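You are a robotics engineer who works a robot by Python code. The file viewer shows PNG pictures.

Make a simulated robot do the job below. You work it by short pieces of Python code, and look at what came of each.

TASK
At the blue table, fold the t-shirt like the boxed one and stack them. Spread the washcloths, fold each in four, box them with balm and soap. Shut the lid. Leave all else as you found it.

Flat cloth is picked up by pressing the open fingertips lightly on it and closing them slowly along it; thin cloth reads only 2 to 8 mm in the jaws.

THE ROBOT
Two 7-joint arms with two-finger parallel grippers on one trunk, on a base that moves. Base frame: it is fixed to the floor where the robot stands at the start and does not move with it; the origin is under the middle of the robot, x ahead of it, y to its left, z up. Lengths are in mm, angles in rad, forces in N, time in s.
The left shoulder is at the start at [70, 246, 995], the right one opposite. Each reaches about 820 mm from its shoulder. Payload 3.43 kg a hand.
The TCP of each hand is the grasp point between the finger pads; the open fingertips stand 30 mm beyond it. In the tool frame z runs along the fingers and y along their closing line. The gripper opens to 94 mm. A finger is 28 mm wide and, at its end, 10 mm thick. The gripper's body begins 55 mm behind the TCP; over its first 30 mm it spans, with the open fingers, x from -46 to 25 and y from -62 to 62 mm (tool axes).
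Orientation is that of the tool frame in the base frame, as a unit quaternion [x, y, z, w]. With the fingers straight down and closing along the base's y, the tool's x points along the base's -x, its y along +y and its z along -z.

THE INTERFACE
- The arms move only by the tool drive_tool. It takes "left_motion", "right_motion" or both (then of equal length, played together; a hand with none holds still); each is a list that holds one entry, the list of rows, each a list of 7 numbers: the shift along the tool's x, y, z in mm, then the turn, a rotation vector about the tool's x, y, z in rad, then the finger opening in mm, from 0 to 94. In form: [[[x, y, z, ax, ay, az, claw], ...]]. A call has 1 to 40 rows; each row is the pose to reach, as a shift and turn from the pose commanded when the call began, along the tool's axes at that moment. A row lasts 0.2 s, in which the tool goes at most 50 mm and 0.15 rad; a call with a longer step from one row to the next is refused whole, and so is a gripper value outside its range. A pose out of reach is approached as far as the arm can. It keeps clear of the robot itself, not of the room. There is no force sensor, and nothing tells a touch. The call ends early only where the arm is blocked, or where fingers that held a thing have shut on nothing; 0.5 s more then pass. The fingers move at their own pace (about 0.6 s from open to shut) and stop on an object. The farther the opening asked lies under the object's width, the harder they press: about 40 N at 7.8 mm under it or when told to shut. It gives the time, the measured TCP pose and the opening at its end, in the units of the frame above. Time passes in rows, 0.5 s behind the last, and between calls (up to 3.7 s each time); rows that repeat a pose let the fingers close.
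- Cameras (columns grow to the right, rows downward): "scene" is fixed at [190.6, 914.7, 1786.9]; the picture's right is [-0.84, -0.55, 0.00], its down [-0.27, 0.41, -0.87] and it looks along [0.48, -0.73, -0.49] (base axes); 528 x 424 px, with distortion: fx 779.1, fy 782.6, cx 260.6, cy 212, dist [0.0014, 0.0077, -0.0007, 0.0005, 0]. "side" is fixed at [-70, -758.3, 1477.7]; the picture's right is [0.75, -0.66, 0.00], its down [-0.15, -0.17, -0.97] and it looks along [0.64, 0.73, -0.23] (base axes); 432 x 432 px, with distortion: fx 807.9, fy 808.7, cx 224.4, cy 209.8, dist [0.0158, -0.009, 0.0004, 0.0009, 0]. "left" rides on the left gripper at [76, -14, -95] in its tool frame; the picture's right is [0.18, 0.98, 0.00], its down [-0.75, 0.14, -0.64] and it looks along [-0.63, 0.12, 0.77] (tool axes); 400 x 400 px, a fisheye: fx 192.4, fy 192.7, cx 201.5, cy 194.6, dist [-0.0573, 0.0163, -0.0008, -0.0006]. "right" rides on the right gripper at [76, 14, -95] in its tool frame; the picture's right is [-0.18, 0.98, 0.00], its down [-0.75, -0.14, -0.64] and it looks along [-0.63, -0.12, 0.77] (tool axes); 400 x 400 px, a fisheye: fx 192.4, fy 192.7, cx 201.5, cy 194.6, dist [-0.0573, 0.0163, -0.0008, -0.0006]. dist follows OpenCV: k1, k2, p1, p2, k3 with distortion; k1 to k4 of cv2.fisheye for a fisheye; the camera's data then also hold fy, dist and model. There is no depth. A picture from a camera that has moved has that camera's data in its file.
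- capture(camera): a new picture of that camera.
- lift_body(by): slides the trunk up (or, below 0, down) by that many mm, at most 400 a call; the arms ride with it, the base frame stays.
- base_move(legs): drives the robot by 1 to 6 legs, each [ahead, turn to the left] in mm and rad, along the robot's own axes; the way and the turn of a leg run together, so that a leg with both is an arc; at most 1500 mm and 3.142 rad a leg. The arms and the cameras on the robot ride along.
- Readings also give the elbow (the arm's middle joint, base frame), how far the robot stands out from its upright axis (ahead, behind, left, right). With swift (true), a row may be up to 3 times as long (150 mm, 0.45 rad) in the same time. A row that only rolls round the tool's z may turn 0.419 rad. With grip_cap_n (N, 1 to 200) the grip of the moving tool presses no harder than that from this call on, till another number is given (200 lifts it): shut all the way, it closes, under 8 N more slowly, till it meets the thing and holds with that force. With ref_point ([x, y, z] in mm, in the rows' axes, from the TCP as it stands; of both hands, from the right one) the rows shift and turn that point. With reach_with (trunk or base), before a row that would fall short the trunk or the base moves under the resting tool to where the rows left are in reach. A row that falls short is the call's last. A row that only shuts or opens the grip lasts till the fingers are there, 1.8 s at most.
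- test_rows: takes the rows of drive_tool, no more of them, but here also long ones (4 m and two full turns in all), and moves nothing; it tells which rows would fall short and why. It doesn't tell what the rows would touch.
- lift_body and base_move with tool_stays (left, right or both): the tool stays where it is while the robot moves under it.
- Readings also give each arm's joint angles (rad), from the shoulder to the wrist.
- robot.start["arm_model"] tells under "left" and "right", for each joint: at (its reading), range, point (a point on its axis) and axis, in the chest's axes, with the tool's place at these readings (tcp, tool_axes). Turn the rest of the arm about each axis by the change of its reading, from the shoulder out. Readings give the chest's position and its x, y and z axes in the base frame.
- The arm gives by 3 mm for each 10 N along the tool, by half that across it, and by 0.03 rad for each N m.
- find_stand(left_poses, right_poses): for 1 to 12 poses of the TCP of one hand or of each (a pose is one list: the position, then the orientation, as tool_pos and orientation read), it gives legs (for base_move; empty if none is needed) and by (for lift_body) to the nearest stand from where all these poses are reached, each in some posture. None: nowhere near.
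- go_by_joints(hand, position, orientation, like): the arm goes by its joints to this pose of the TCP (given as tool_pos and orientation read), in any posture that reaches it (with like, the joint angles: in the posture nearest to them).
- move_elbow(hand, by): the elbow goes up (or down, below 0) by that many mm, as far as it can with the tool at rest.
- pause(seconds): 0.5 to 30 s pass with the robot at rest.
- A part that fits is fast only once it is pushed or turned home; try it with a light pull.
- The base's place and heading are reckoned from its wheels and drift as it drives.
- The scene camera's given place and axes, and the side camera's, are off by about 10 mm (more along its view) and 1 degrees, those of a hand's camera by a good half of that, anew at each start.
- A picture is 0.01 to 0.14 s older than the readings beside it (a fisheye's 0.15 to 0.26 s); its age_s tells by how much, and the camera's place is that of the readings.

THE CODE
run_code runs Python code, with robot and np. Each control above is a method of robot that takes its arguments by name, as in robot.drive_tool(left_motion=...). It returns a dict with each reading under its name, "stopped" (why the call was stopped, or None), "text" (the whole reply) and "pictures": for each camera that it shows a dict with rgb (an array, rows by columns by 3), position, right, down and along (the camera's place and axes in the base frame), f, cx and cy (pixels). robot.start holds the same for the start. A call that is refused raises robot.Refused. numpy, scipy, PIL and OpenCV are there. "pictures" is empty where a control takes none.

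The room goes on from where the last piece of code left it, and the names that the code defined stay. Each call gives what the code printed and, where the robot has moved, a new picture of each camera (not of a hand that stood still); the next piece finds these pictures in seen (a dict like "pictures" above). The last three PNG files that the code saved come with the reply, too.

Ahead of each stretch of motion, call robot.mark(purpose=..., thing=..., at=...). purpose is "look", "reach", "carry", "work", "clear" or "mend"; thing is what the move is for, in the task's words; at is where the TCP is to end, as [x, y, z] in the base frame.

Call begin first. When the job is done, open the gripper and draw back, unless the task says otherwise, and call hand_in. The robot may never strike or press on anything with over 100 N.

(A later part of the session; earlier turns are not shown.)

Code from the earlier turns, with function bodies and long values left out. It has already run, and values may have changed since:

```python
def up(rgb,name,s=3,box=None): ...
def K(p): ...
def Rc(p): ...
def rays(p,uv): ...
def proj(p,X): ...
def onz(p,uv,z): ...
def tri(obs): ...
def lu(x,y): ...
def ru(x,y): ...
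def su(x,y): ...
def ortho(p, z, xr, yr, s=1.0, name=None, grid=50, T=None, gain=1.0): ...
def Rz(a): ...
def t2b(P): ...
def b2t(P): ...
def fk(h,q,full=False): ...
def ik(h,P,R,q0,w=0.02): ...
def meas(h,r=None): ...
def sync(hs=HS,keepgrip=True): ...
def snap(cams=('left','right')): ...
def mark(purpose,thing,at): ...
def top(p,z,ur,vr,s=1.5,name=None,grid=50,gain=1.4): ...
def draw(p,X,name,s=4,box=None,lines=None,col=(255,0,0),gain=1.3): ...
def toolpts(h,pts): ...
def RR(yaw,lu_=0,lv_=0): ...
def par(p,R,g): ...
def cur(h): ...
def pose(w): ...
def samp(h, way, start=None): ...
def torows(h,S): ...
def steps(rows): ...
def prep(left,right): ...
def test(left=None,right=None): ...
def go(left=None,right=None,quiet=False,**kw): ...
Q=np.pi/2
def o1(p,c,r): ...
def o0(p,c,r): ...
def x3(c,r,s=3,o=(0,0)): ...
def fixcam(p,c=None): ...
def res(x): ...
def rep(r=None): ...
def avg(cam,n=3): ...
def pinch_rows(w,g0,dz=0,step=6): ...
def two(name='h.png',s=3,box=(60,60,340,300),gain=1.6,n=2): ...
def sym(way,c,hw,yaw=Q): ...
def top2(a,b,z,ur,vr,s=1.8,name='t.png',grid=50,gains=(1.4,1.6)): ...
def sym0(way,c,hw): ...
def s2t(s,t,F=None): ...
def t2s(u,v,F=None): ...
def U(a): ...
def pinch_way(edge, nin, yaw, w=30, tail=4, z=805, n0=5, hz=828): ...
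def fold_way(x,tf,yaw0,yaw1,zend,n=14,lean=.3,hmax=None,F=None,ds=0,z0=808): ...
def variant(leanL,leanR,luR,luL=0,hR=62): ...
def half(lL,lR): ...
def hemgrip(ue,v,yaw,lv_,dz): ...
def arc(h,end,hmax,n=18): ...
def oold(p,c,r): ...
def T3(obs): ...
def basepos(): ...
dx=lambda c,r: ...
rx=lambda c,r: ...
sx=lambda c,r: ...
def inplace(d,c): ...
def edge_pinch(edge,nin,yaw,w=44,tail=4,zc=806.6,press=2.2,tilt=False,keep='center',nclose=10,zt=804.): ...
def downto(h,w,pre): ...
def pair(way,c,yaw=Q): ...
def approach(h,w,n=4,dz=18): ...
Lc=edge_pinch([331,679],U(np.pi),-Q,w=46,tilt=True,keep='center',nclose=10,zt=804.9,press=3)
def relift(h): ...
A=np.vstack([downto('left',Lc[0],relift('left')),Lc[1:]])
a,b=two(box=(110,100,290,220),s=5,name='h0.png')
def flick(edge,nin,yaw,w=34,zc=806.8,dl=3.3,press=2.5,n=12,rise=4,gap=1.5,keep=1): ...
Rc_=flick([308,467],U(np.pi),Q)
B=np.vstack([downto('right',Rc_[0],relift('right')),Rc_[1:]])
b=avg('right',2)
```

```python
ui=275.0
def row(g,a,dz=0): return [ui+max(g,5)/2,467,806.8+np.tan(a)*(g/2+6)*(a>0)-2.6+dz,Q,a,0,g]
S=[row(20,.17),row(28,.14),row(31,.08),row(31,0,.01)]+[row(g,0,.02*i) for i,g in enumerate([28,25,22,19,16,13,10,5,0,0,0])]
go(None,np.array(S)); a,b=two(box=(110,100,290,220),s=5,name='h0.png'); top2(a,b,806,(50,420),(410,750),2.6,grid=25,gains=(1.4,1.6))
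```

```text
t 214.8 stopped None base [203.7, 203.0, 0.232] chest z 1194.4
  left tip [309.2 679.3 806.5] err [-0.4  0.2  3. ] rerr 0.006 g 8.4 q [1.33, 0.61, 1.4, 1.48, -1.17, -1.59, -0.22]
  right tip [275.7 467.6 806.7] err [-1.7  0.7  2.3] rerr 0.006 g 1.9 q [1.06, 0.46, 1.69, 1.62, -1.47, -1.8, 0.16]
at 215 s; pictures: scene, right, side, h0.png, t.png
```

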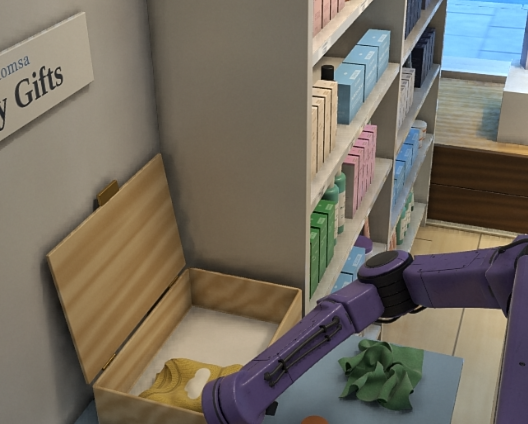

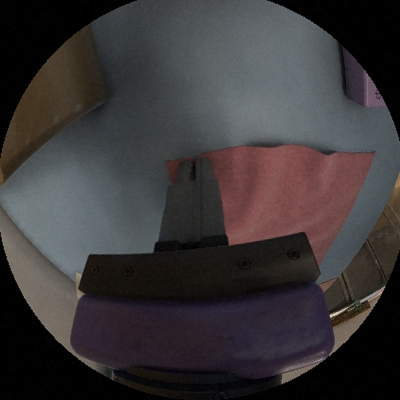

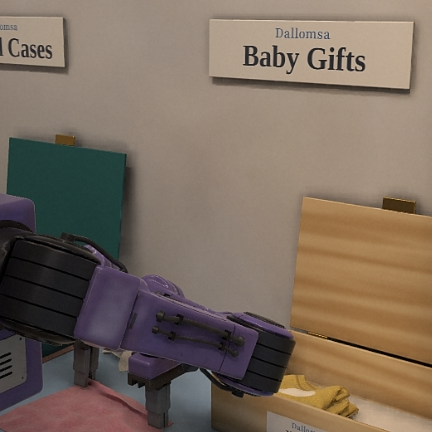

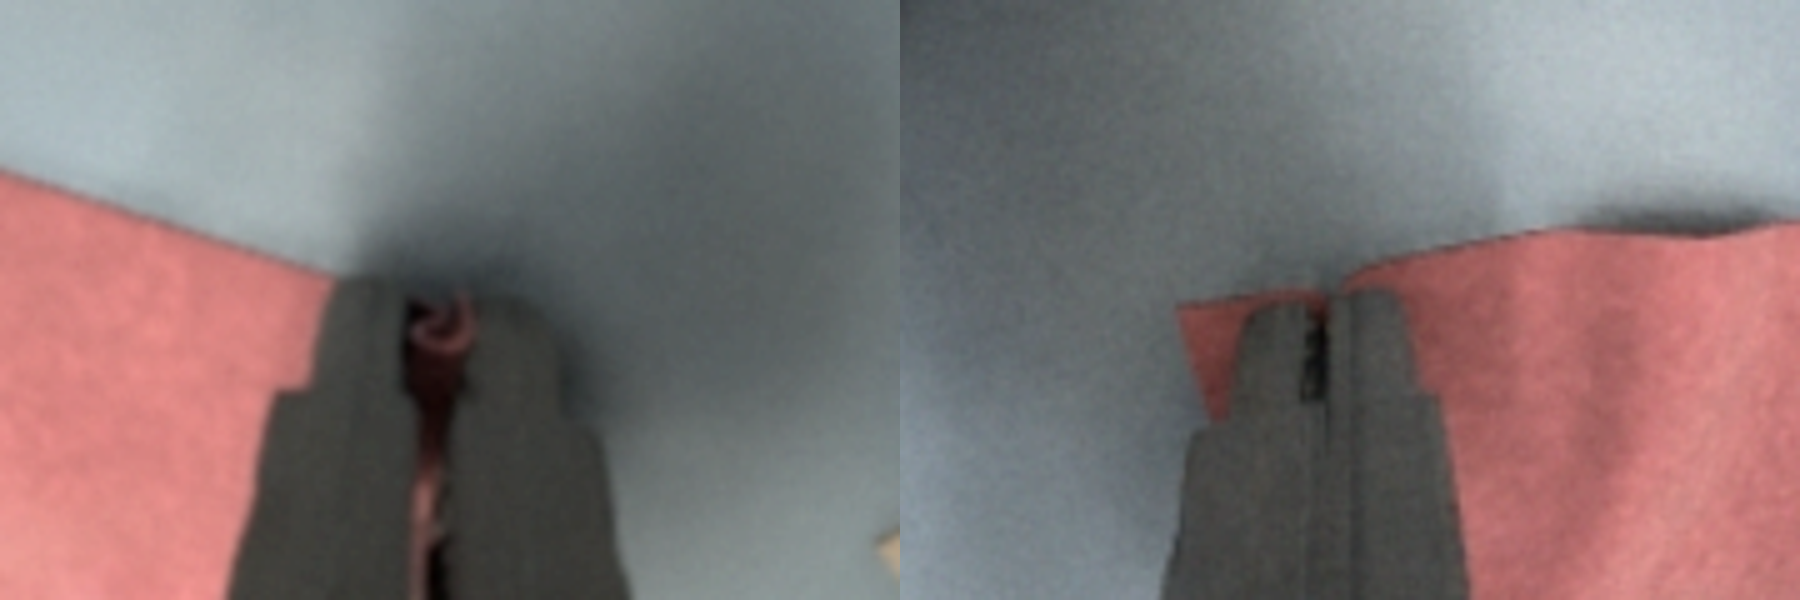

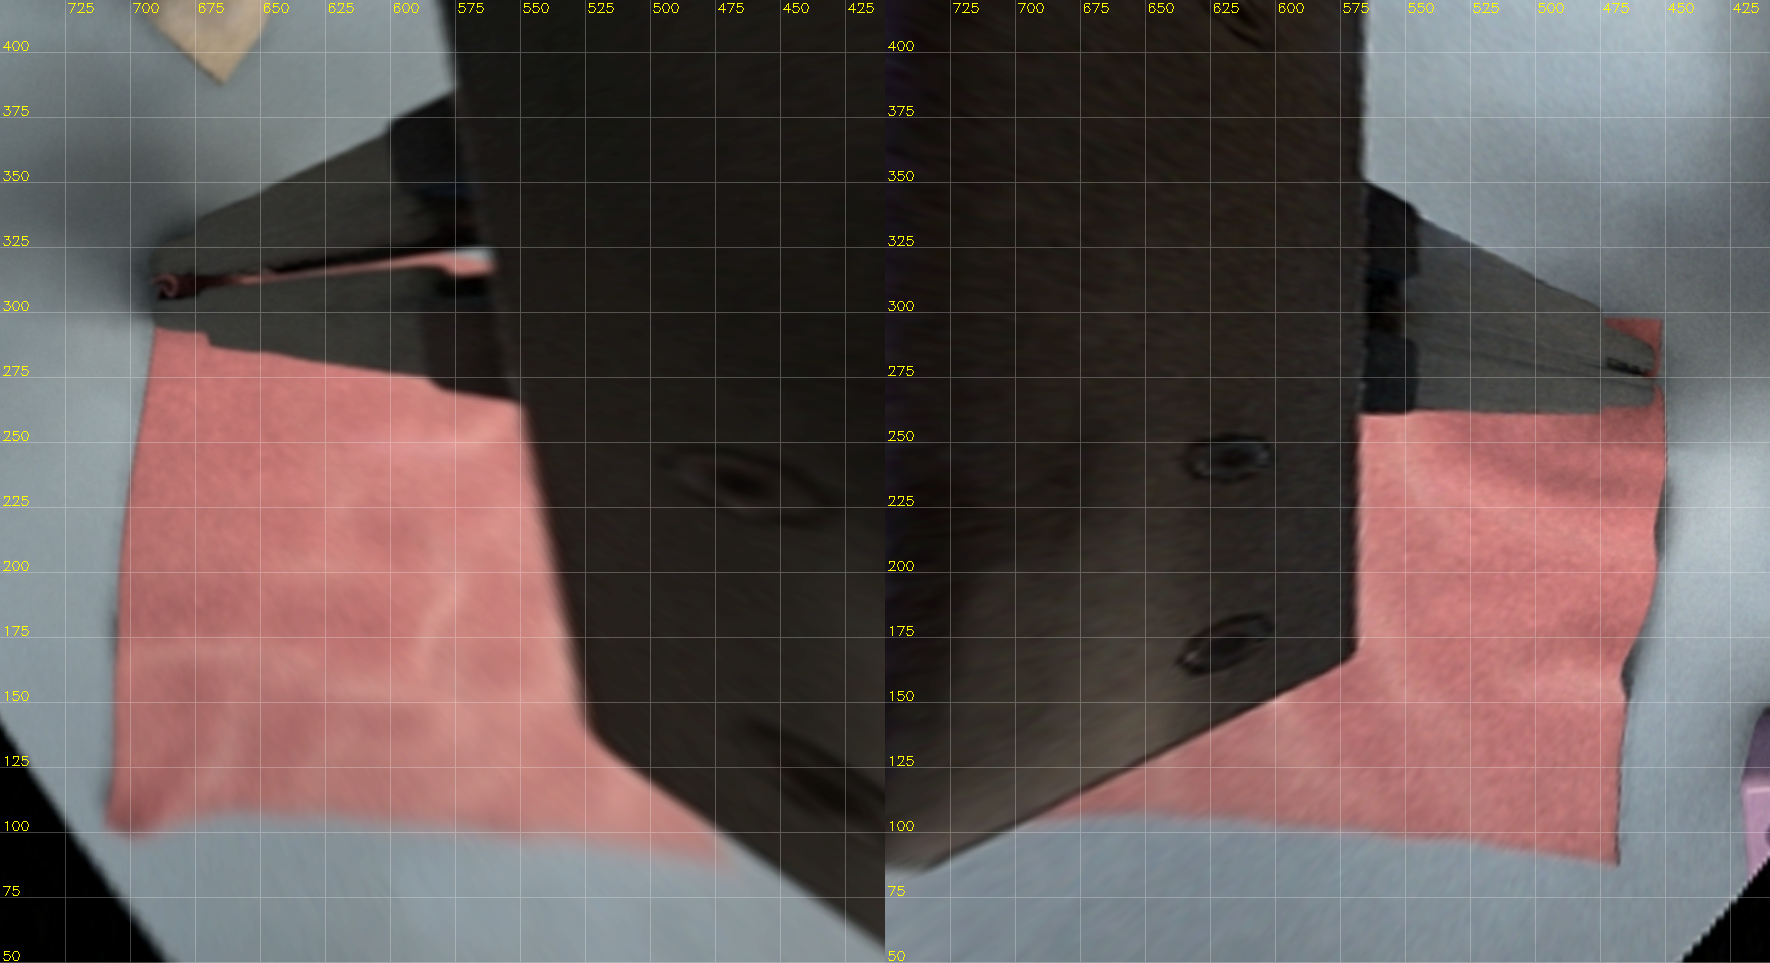

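```python
rep()
```

```text
t 214.8 stopped None base [203.7, 203.0, 0.232] chest z 1194.4
  left tip [309.2 679.3 806.5] err [-0.4  0.2  3. ] rerr 0.006 g 8.4 q [1.33, 0.61, 1.4, 1.48, -1.17, -1.59, -0.22]
  right tip [275.7 467.6 806.7] err [-1.7  0.7  2.3] rerr 0.006 g 1.9 q [1.06, 0.46, 1.69, 1.62, -1.47, -1.8, 0.16]
at 215 s; pictures: none, as the robot has not moved
```

```python
a,b=two('h.png',s=2,box=(0,0,400,400))
top2(a,b,806,(40,400),(400,780),s=1.6,name='t.png')
p=avg('scene',3); draw(p,None,'s.png',s=2.2)
print(cur('left'),cur('right'))
```

```text
[309.5 679.  803.5  -1.6  -0.1   0.    0. ] [277.5 467.  804.4   1.6   0.    0.    0. ]
at 215 s; pictures: h.png, t.png, s.png
```

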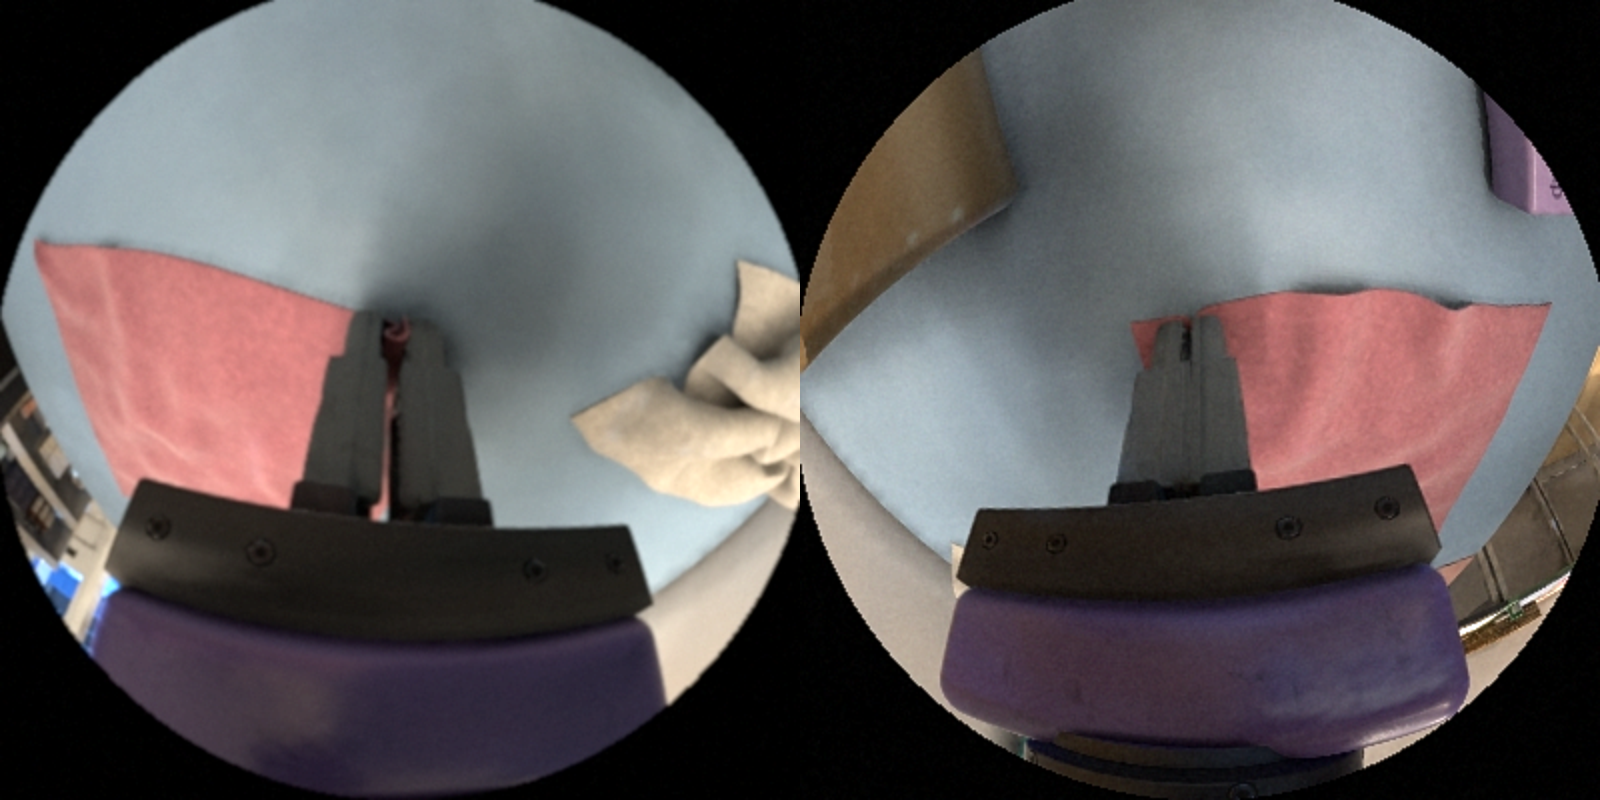

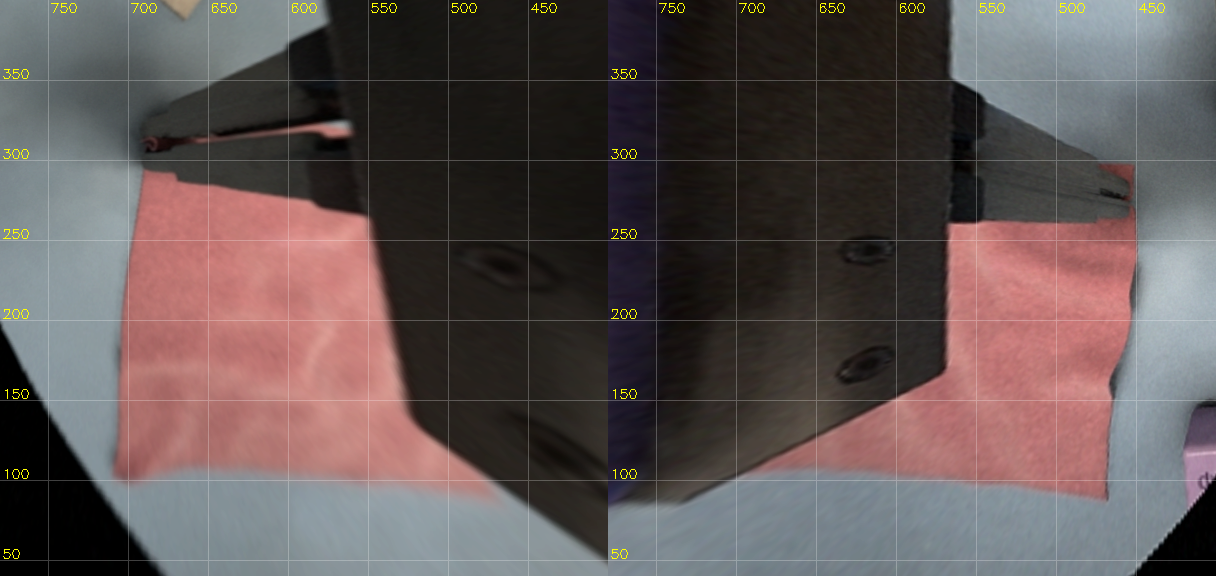

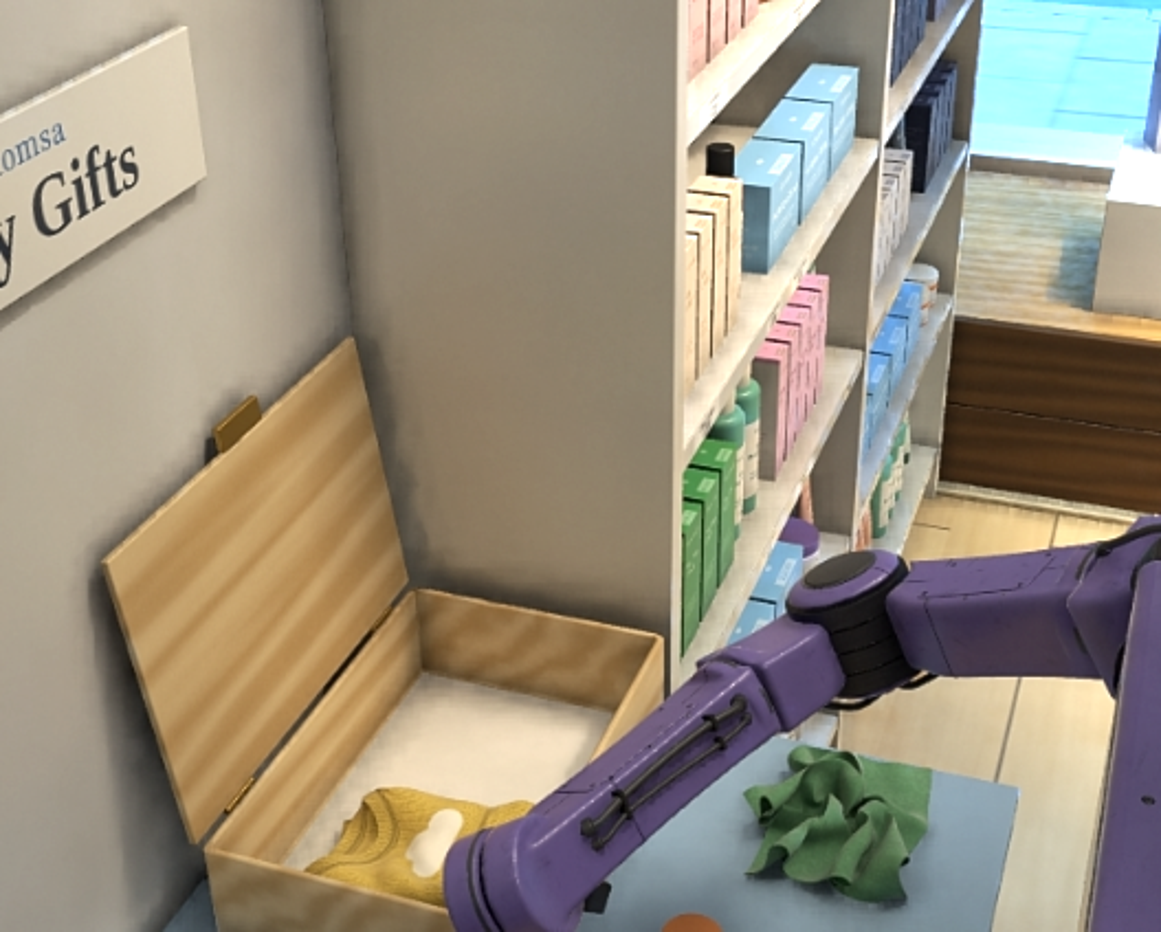

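```python
eL=[143,691,816,-Q,.22,0,0]; eR=[131,481,816,Q,.22,0,0]
AL=arc('left',eL,62,16); AR=arc('right',eR,58,16)
test(AL,AR)
mark('work','pink washcloth',[137,586,840])
go(AL[:9],AR[:9])
a,b=two('h.png',s=2,box=(0,0,400,400))
```

```text
left 16 rows, max step 22.0 mm 0.028 rad
right 16 rows, max step 19.2 mm 0.018 rad
every row is in reach
t 217.2 stopped None base [203.7, 203.0, 0.232] chest z 1193.6
  left tip [205.  687.2 872.2] err [-0.4  0.7  0.8] rerr 0.003 g 8.2 q [1.47, 0.96, 1.34, 2.19, -1.42, -1.58, 0.17]
  right tip [185.  476.2 869. ] err [-0.6  0.5  1.2] rerr 0.007 g 1.9 q [1.13, 0.57, 1.63, 2.11, -1.47, -1.95, 0.6]
at 217 s; pictures: scene, right, left, side, h.png
```

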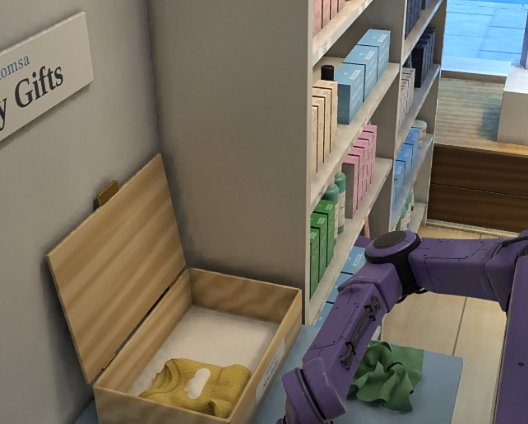

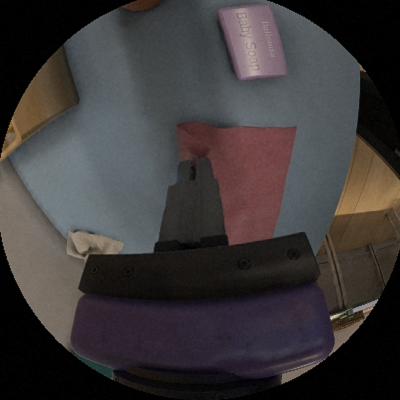

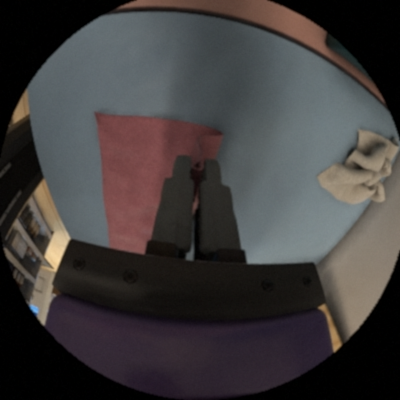

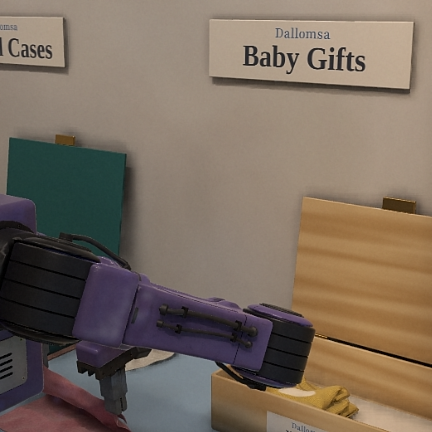

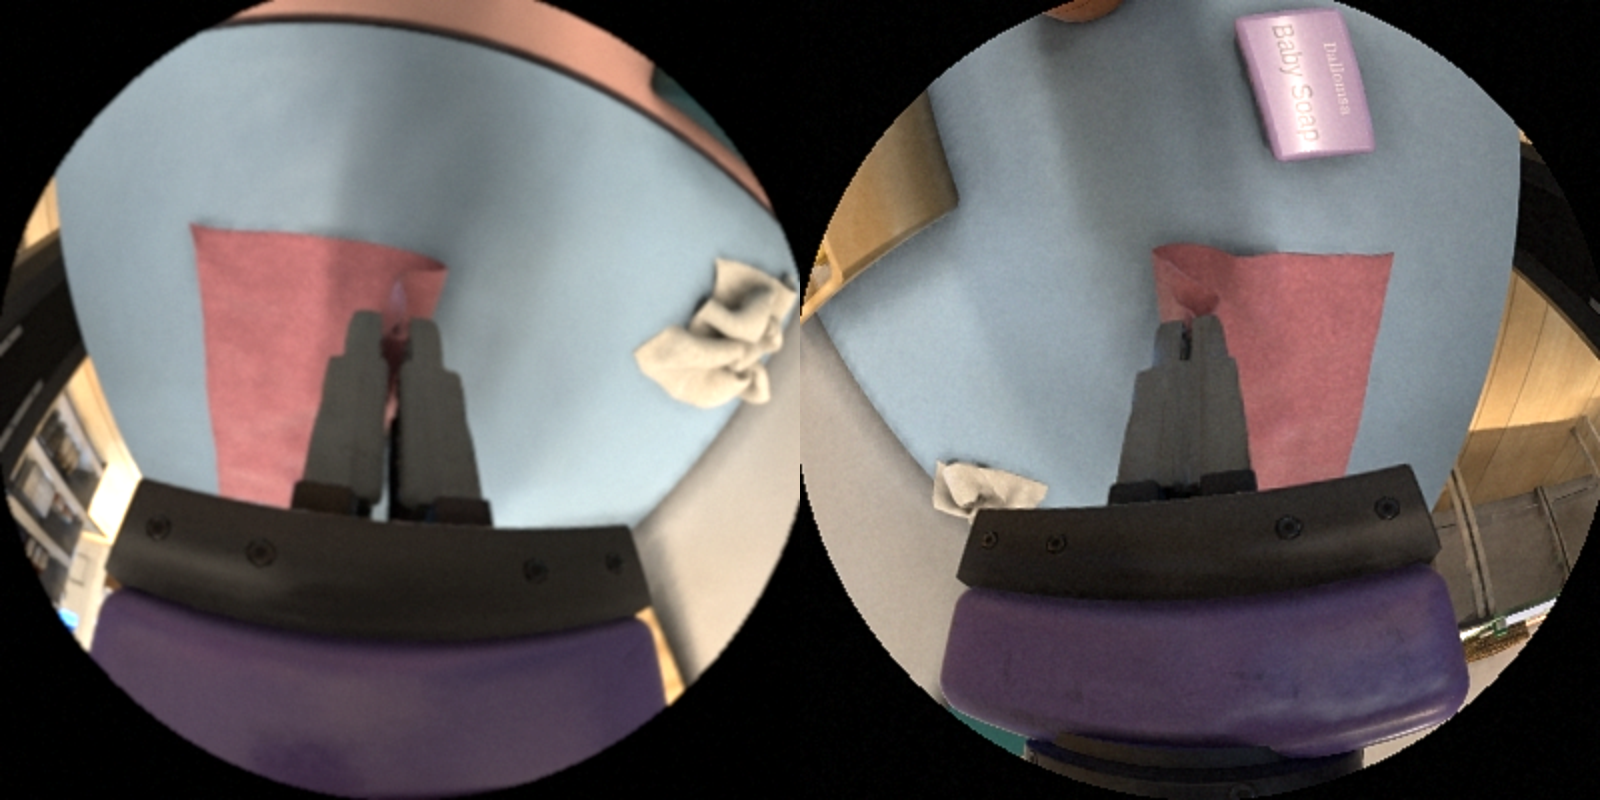

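```python
a,b=two('h.png',s=6,box=(140,100,270,200),n=4,gain=2.0)
top2(a,b,806,(40,330),(420,760),s=2.0,name='t.png')
```

```text
at 217 s; pictures: h.png, t.png
```

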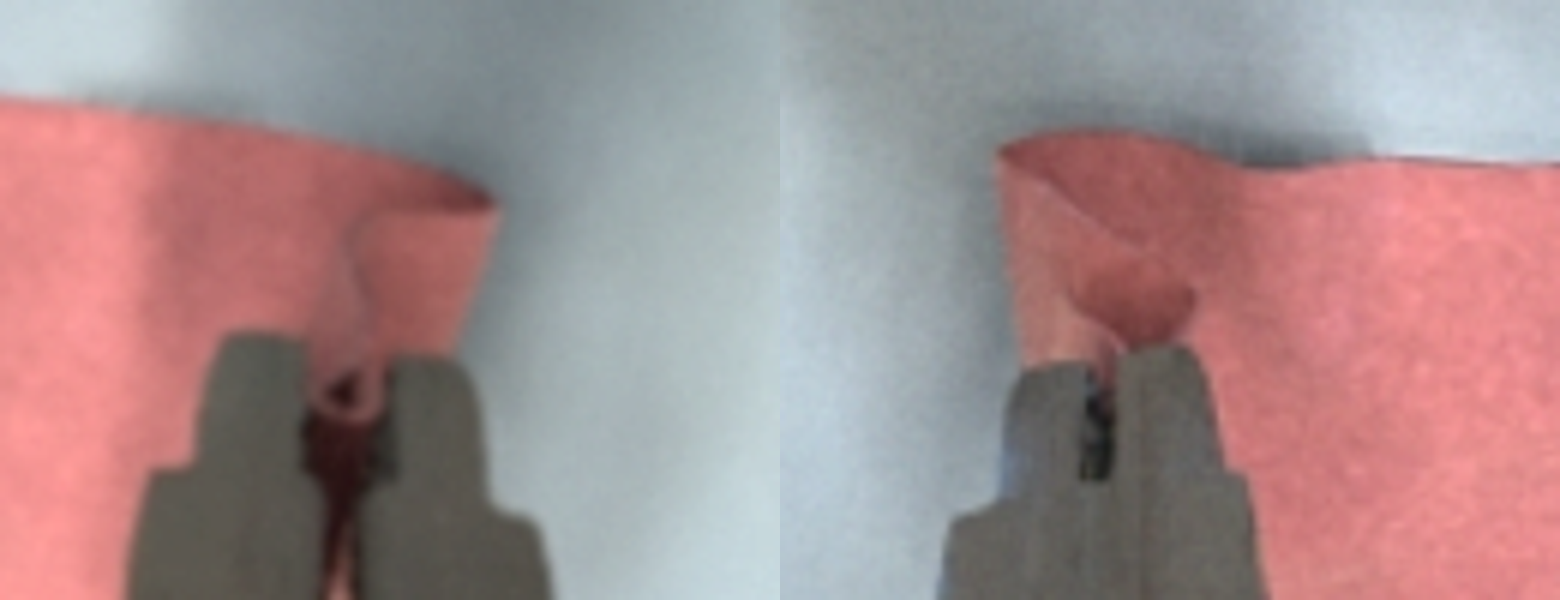

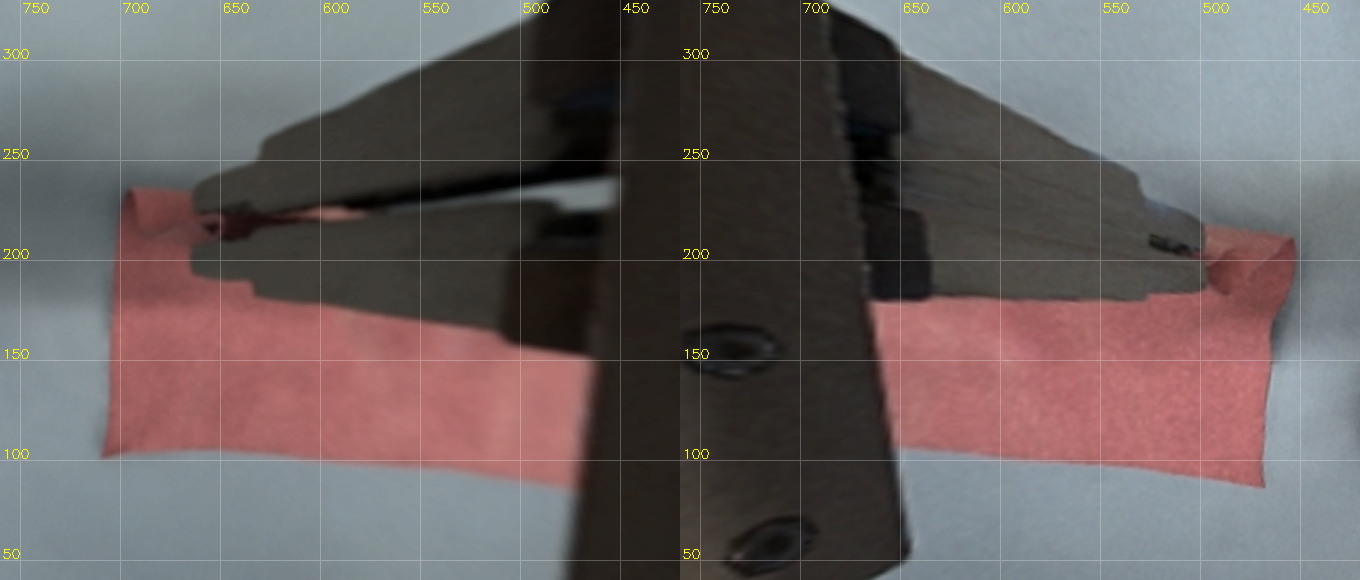

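```python
go(AL[9:],AR[9:])
a,b=two('h.png',s=4,box=(100,80,300,230),n=3,gain=2.0)
top2(a,b,810,(40,330),(420,760),s=2.0,name='t.png')
```

```text
t 219.4 stopped None base [203.7, 203.0, 0.232] chest z 1194.4
  left tip [142.1 691.6 817.2] err [-0.9  0.6  1.2] rerr 0.001 g 7.9 q [1.3, 1.04, 1.19, 2.4, -1.93, -1.49, 0.38]
  right tip [130.1 481.1 817.9] err [-0.7 -0.   1.9] rerr 0.008 g 1.9 q [1.02, 0.56, 1.46, 2.21, -1.79, -1.9, 0.75]
at 219 s; pictures: scene, right, left, side, h.png, t.png
```

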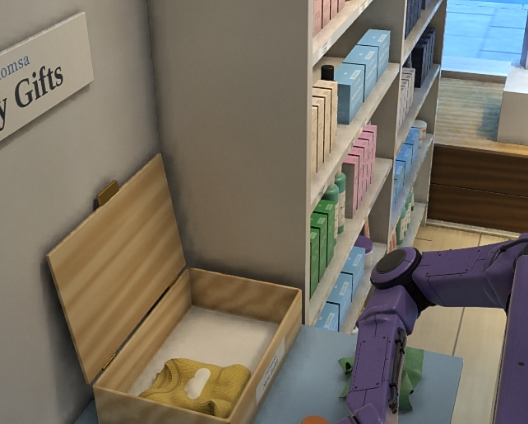

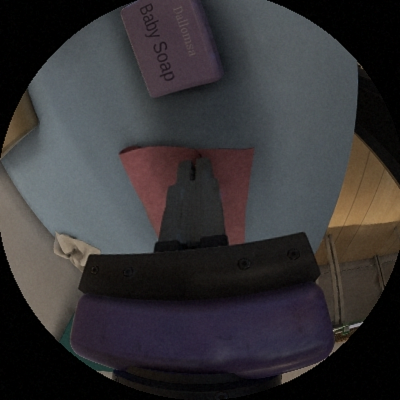

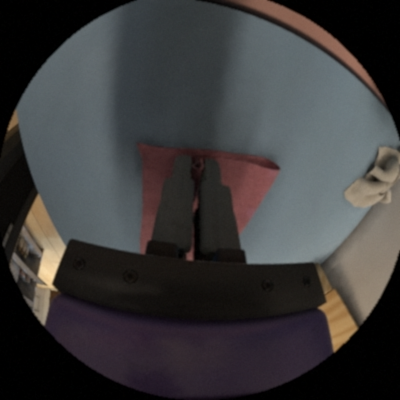

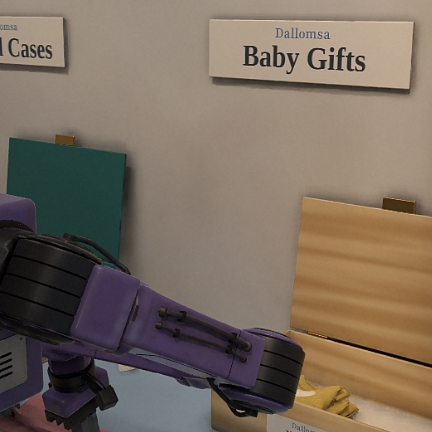

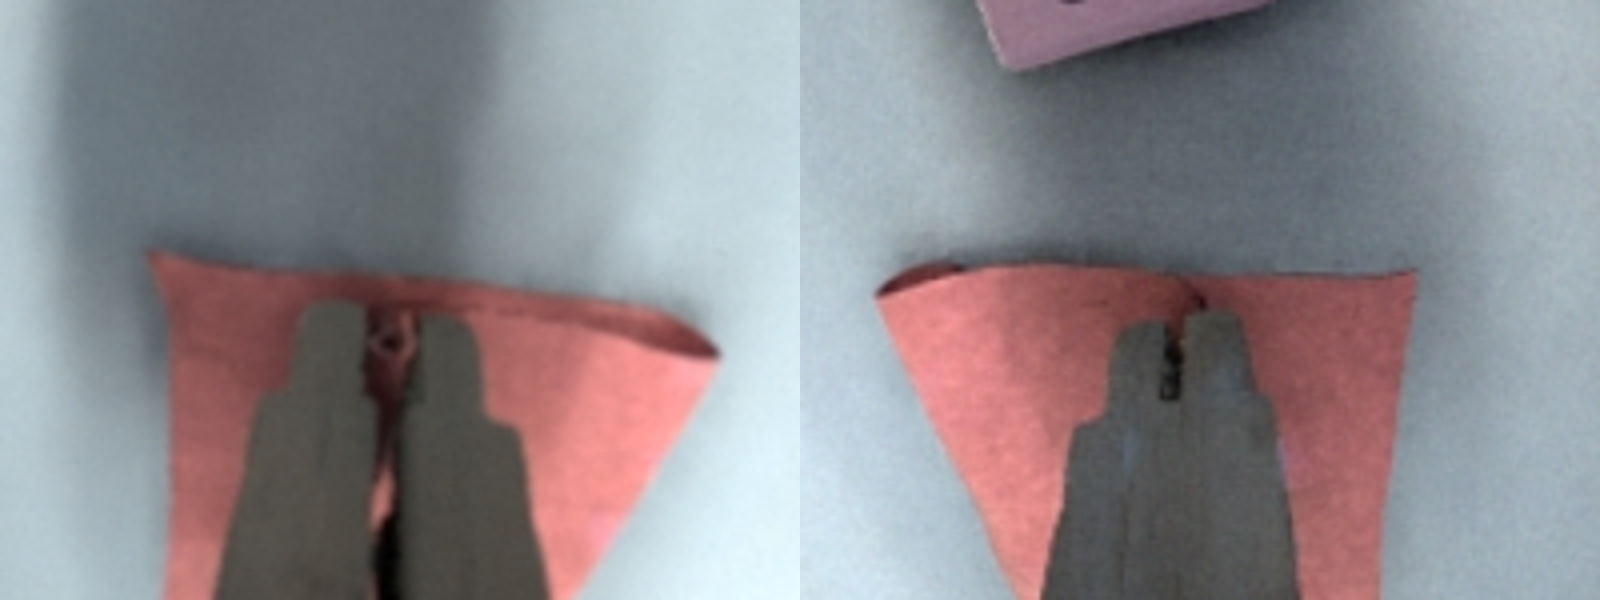

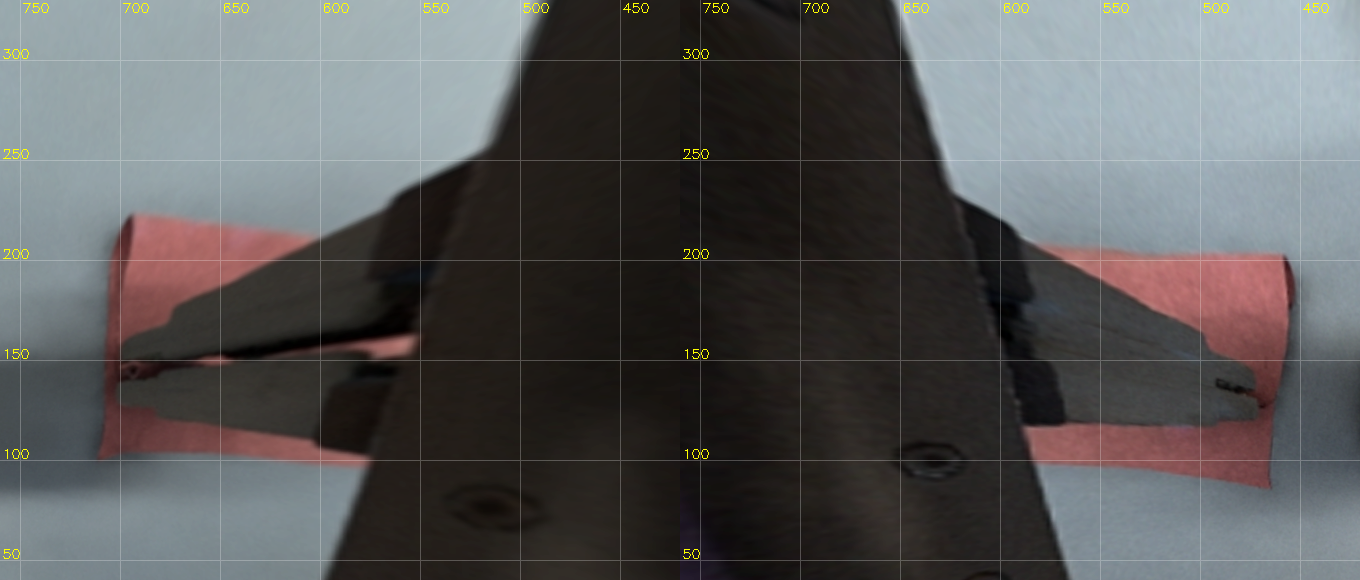

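```python
a,b=two('h.png',s=9,box=(160,130,245,190),n=8,gain=2.2)
print(toolpts if 0 else '')
```

```text
at 219 s; pictures: h.png
```

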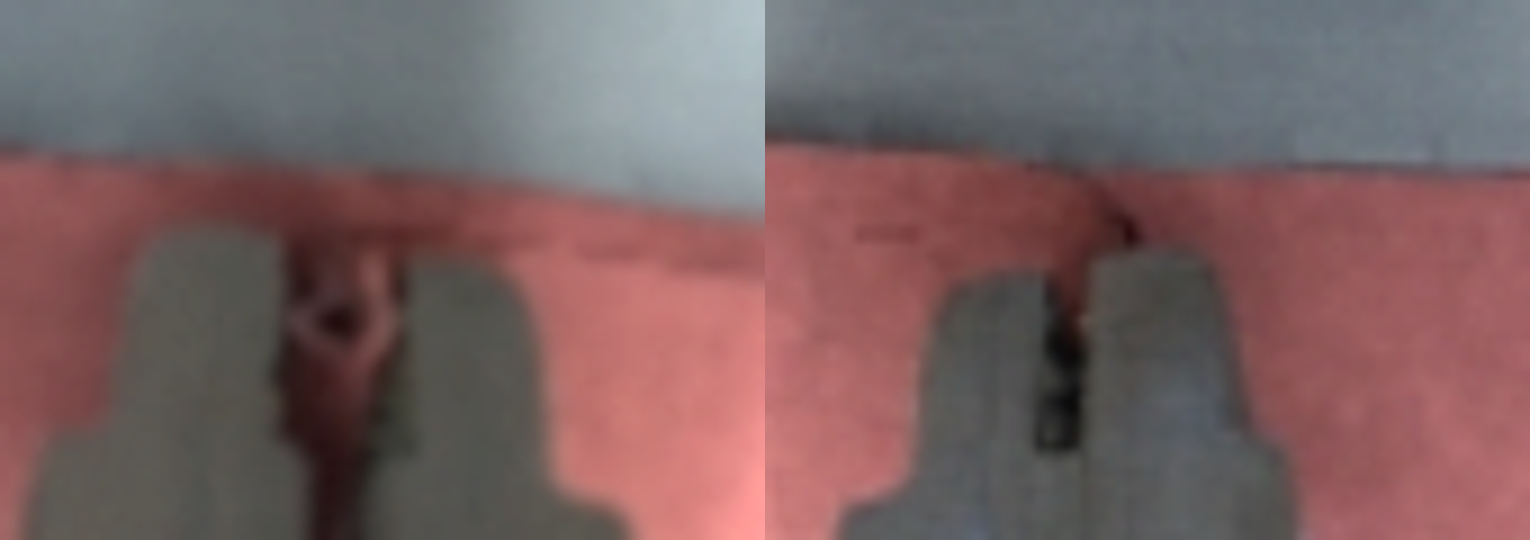

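```python
wl=cur('left'); wr=cur('right')
wl2=wl.copy(); wl2[6]=30; wl2[0]-=8; wl2[2]=815; wl2[4]=.16
wr2=wr.copy(); wr2[6]=26; wr2[0]-=8; wr2[2]=815; wr2[4]=.12
go([(4,wl2)],[(4,wr2)])
a,b=two('h.png',s=6,box=(135,110,265,200),n=4,gain=2.2)
```

```text
t 220.6 stopped None base [203.7, 203.0, 0.232] chest z 1194.2
  left tip [134.5 691.2 815.8] err [-0.4  0.1  0.8] rerr 0.005 g 30.1 q [1.32, 1.03, 1.19, 2.38, -1.84, -1.5, 0.35]
  right tip [122.1 481.6 816.9] err [-0.8  0.6  1.9] rerr 0.005 g 25.8 q [1.02, 0.55, 1.5, 2.18, -1.68, -1.9, 0.71]
at 221 s; pictures: scene, right, left, side, h.png
```

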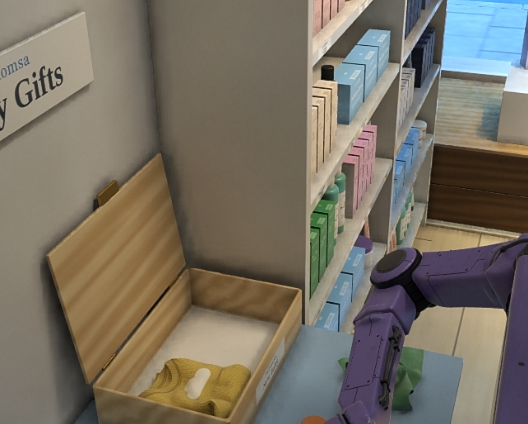

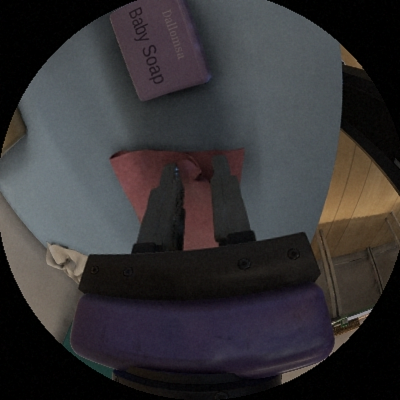

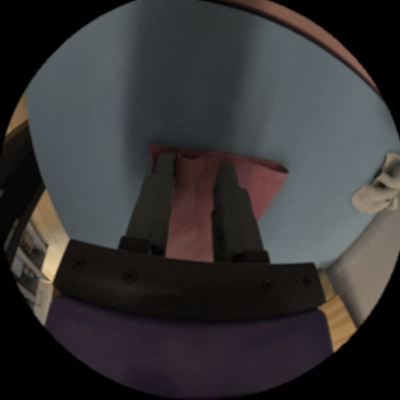

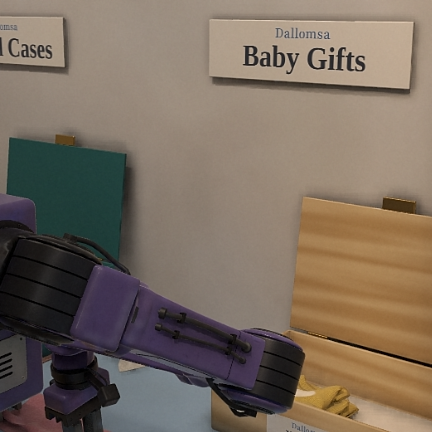

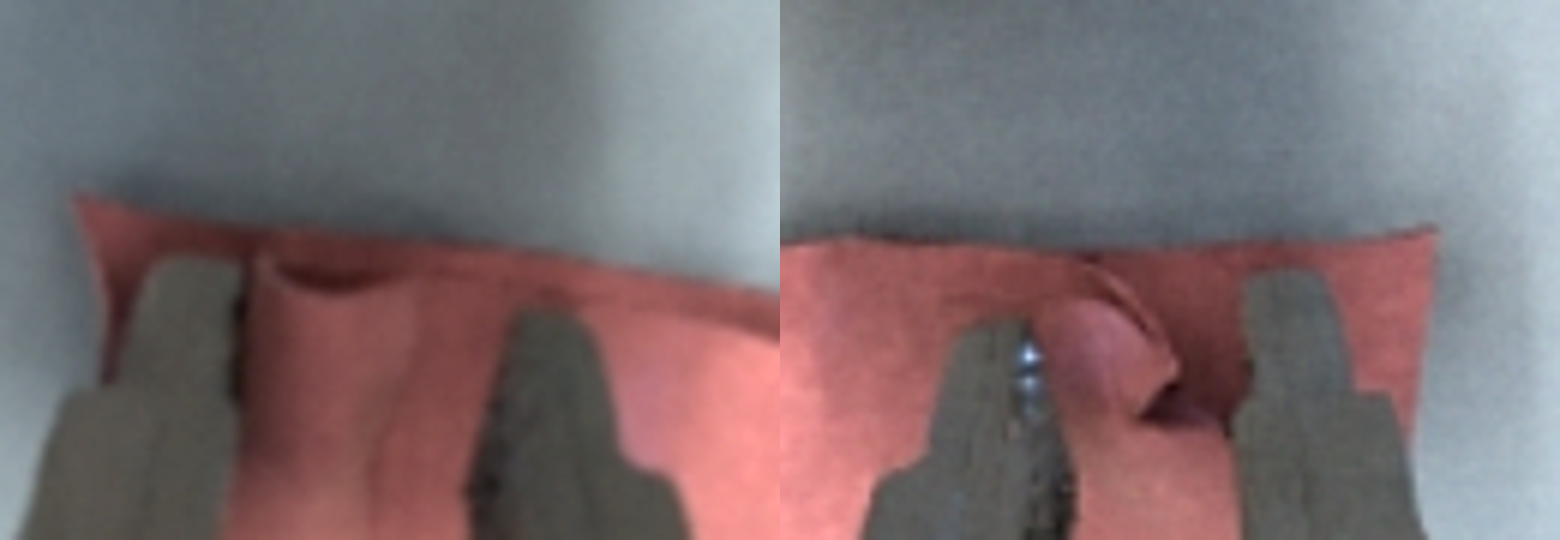

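```python
wl2=cur('left'); wl2[0]-=16; wl2[2]=818; wl2[6]=34
wl3=wl2.copy(); wl3[2]=850; wl3[1]+=4
wr2=cur('right'); wr2[2]=828; wr2[6]=30; wr2[0]-=2
wr3=wr2.copy(); wr3[2]=846
mark('clear','pink washcloth',[120,586,872])
go([(3,wl2),(3,wl3)],[(3,wr2),(3,wr3)])
a,b=two('h.png',s=5,box=(120,90,280,220),n=4,gain=2.0)
top2(a,b,810,(60,260),(430,740),s=2.4,name='t.png')
```

```text
t 222.1 stopped None base [203.7, 203.0, 0.232] chest z 1194.7
  left tip [118.8 695.7 850.7] err [-0.1  0.7  0.7] rerr 0.003 g 33.1 q [1.36, 1.11, 1.23, 2.5, -1.76, -1.58, 0.38]
  right tip [120.  481.3 847.9] err [-0.9  0.3  1.9] rerr 0.005 g 28.8 q [1.08, 0.56, 1.52, 2.24, -1.57, -1.96, 0.78]
at 222 s; pictures: scene, right, left, side, h.png, t.png
```

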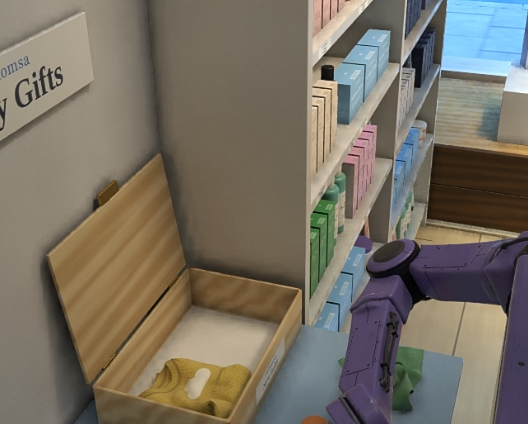

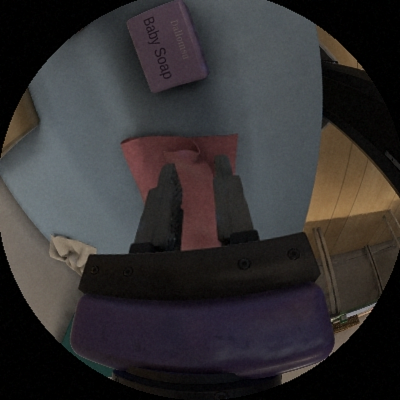

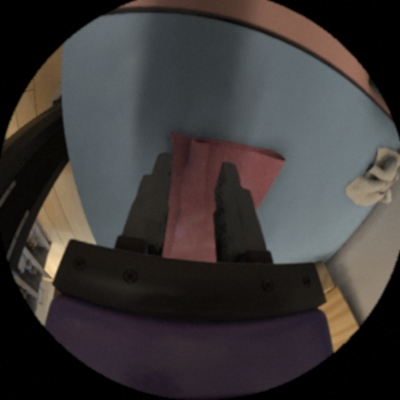

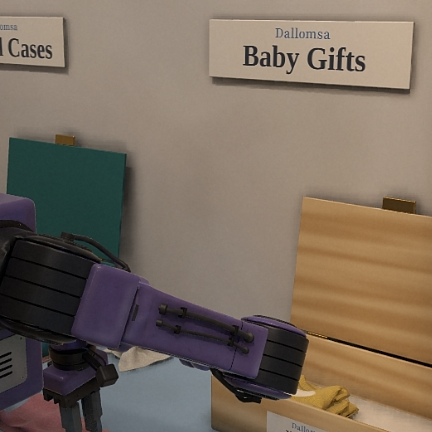

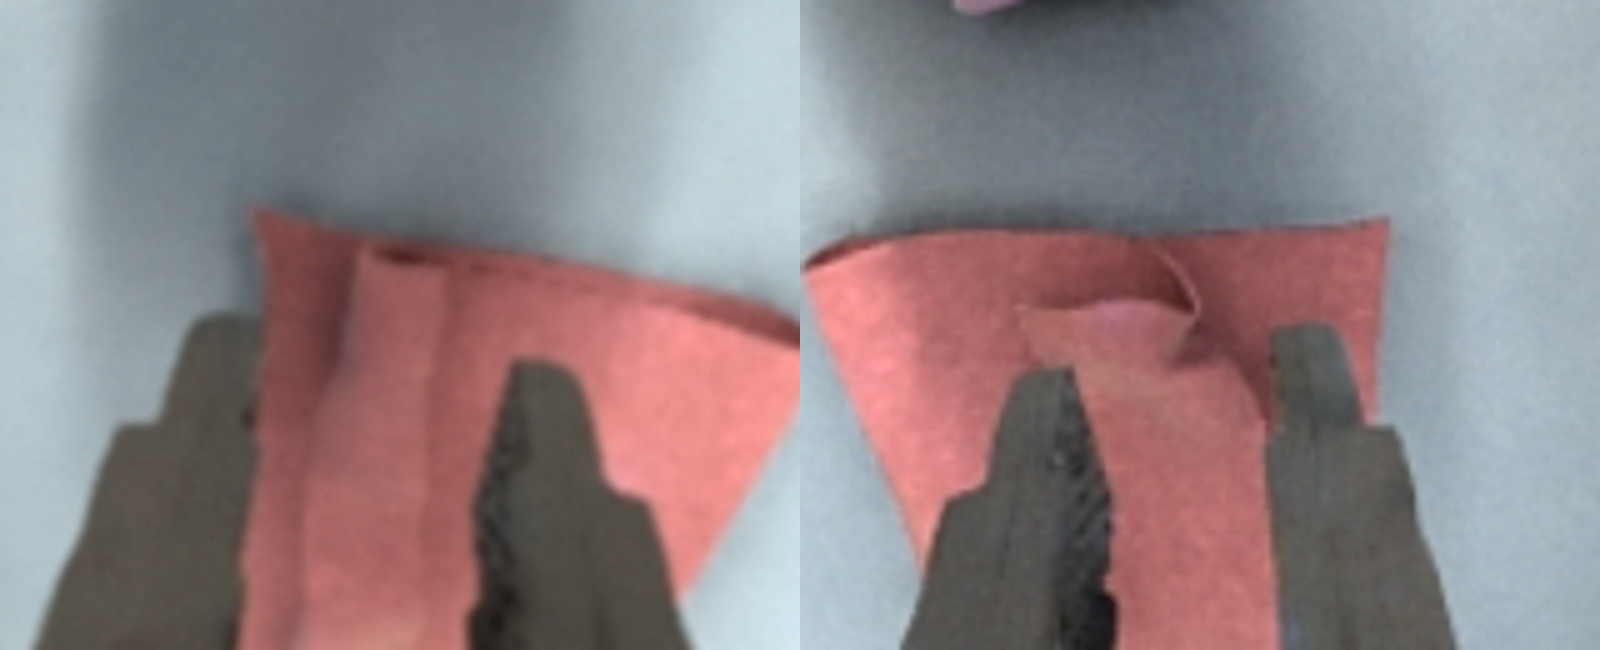

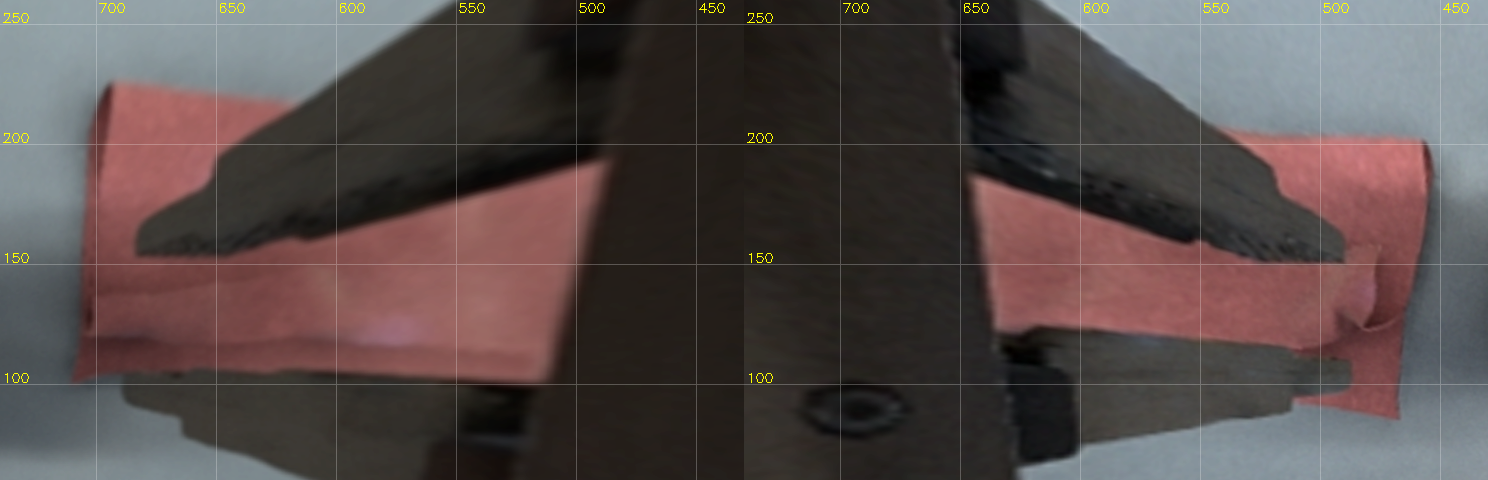

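```python
L=[(4,[166,662,832,-Q,.15,0,0]),(3,[167,662,812.9,-Q,.15,0,0]),(7,[114,664,812.9,-Q,.17,0,0]),(3,[110,668,840,-Q,.2,0,0])]
R=[(4,[175,494,832,Q,.15,0,0]),(3,[176,494,811.7,Q,.15,0,0]),(7,[102,496,811.7,Q,.17,0,0]),(3,[98,494,840,Q,.2,0,0])]
test(L,R)
mark('mend','pink washcloth',[108,580,838])
SL,SR=samp('left',L),samp('right',R)
go(SL[:11],SR[:11])
a,b=two('h.png',s=5,box=(120,90,280,220),n=3,gain=2.0)
```

```text
left 17 rows, max step 20.6 mm 0.013 rad
right 17 rows, max step 19.4 mm 0.013 rad
every row is in reach
t 224.8 stopped None base [203.7, 203.0, 0.232] chest z 1194.1
  left tip [136.5 662.8 814.5] err [-0.4  0.   1.6] rerr 0.005 g 0.0 q [1.3, 0.92, 1.22, 2.34, -1.81, -1.55, 0.44]
  right tip [131.6 495.  813.1] err [-1.6 -0.2  1.4] rerr 0.007 g 0.0 q [1.0, 0.51, 1.5, 2.14, -1.72, -1.9, 0.72]
at 225 s; pictures: scene, right, left, side, h.png
```

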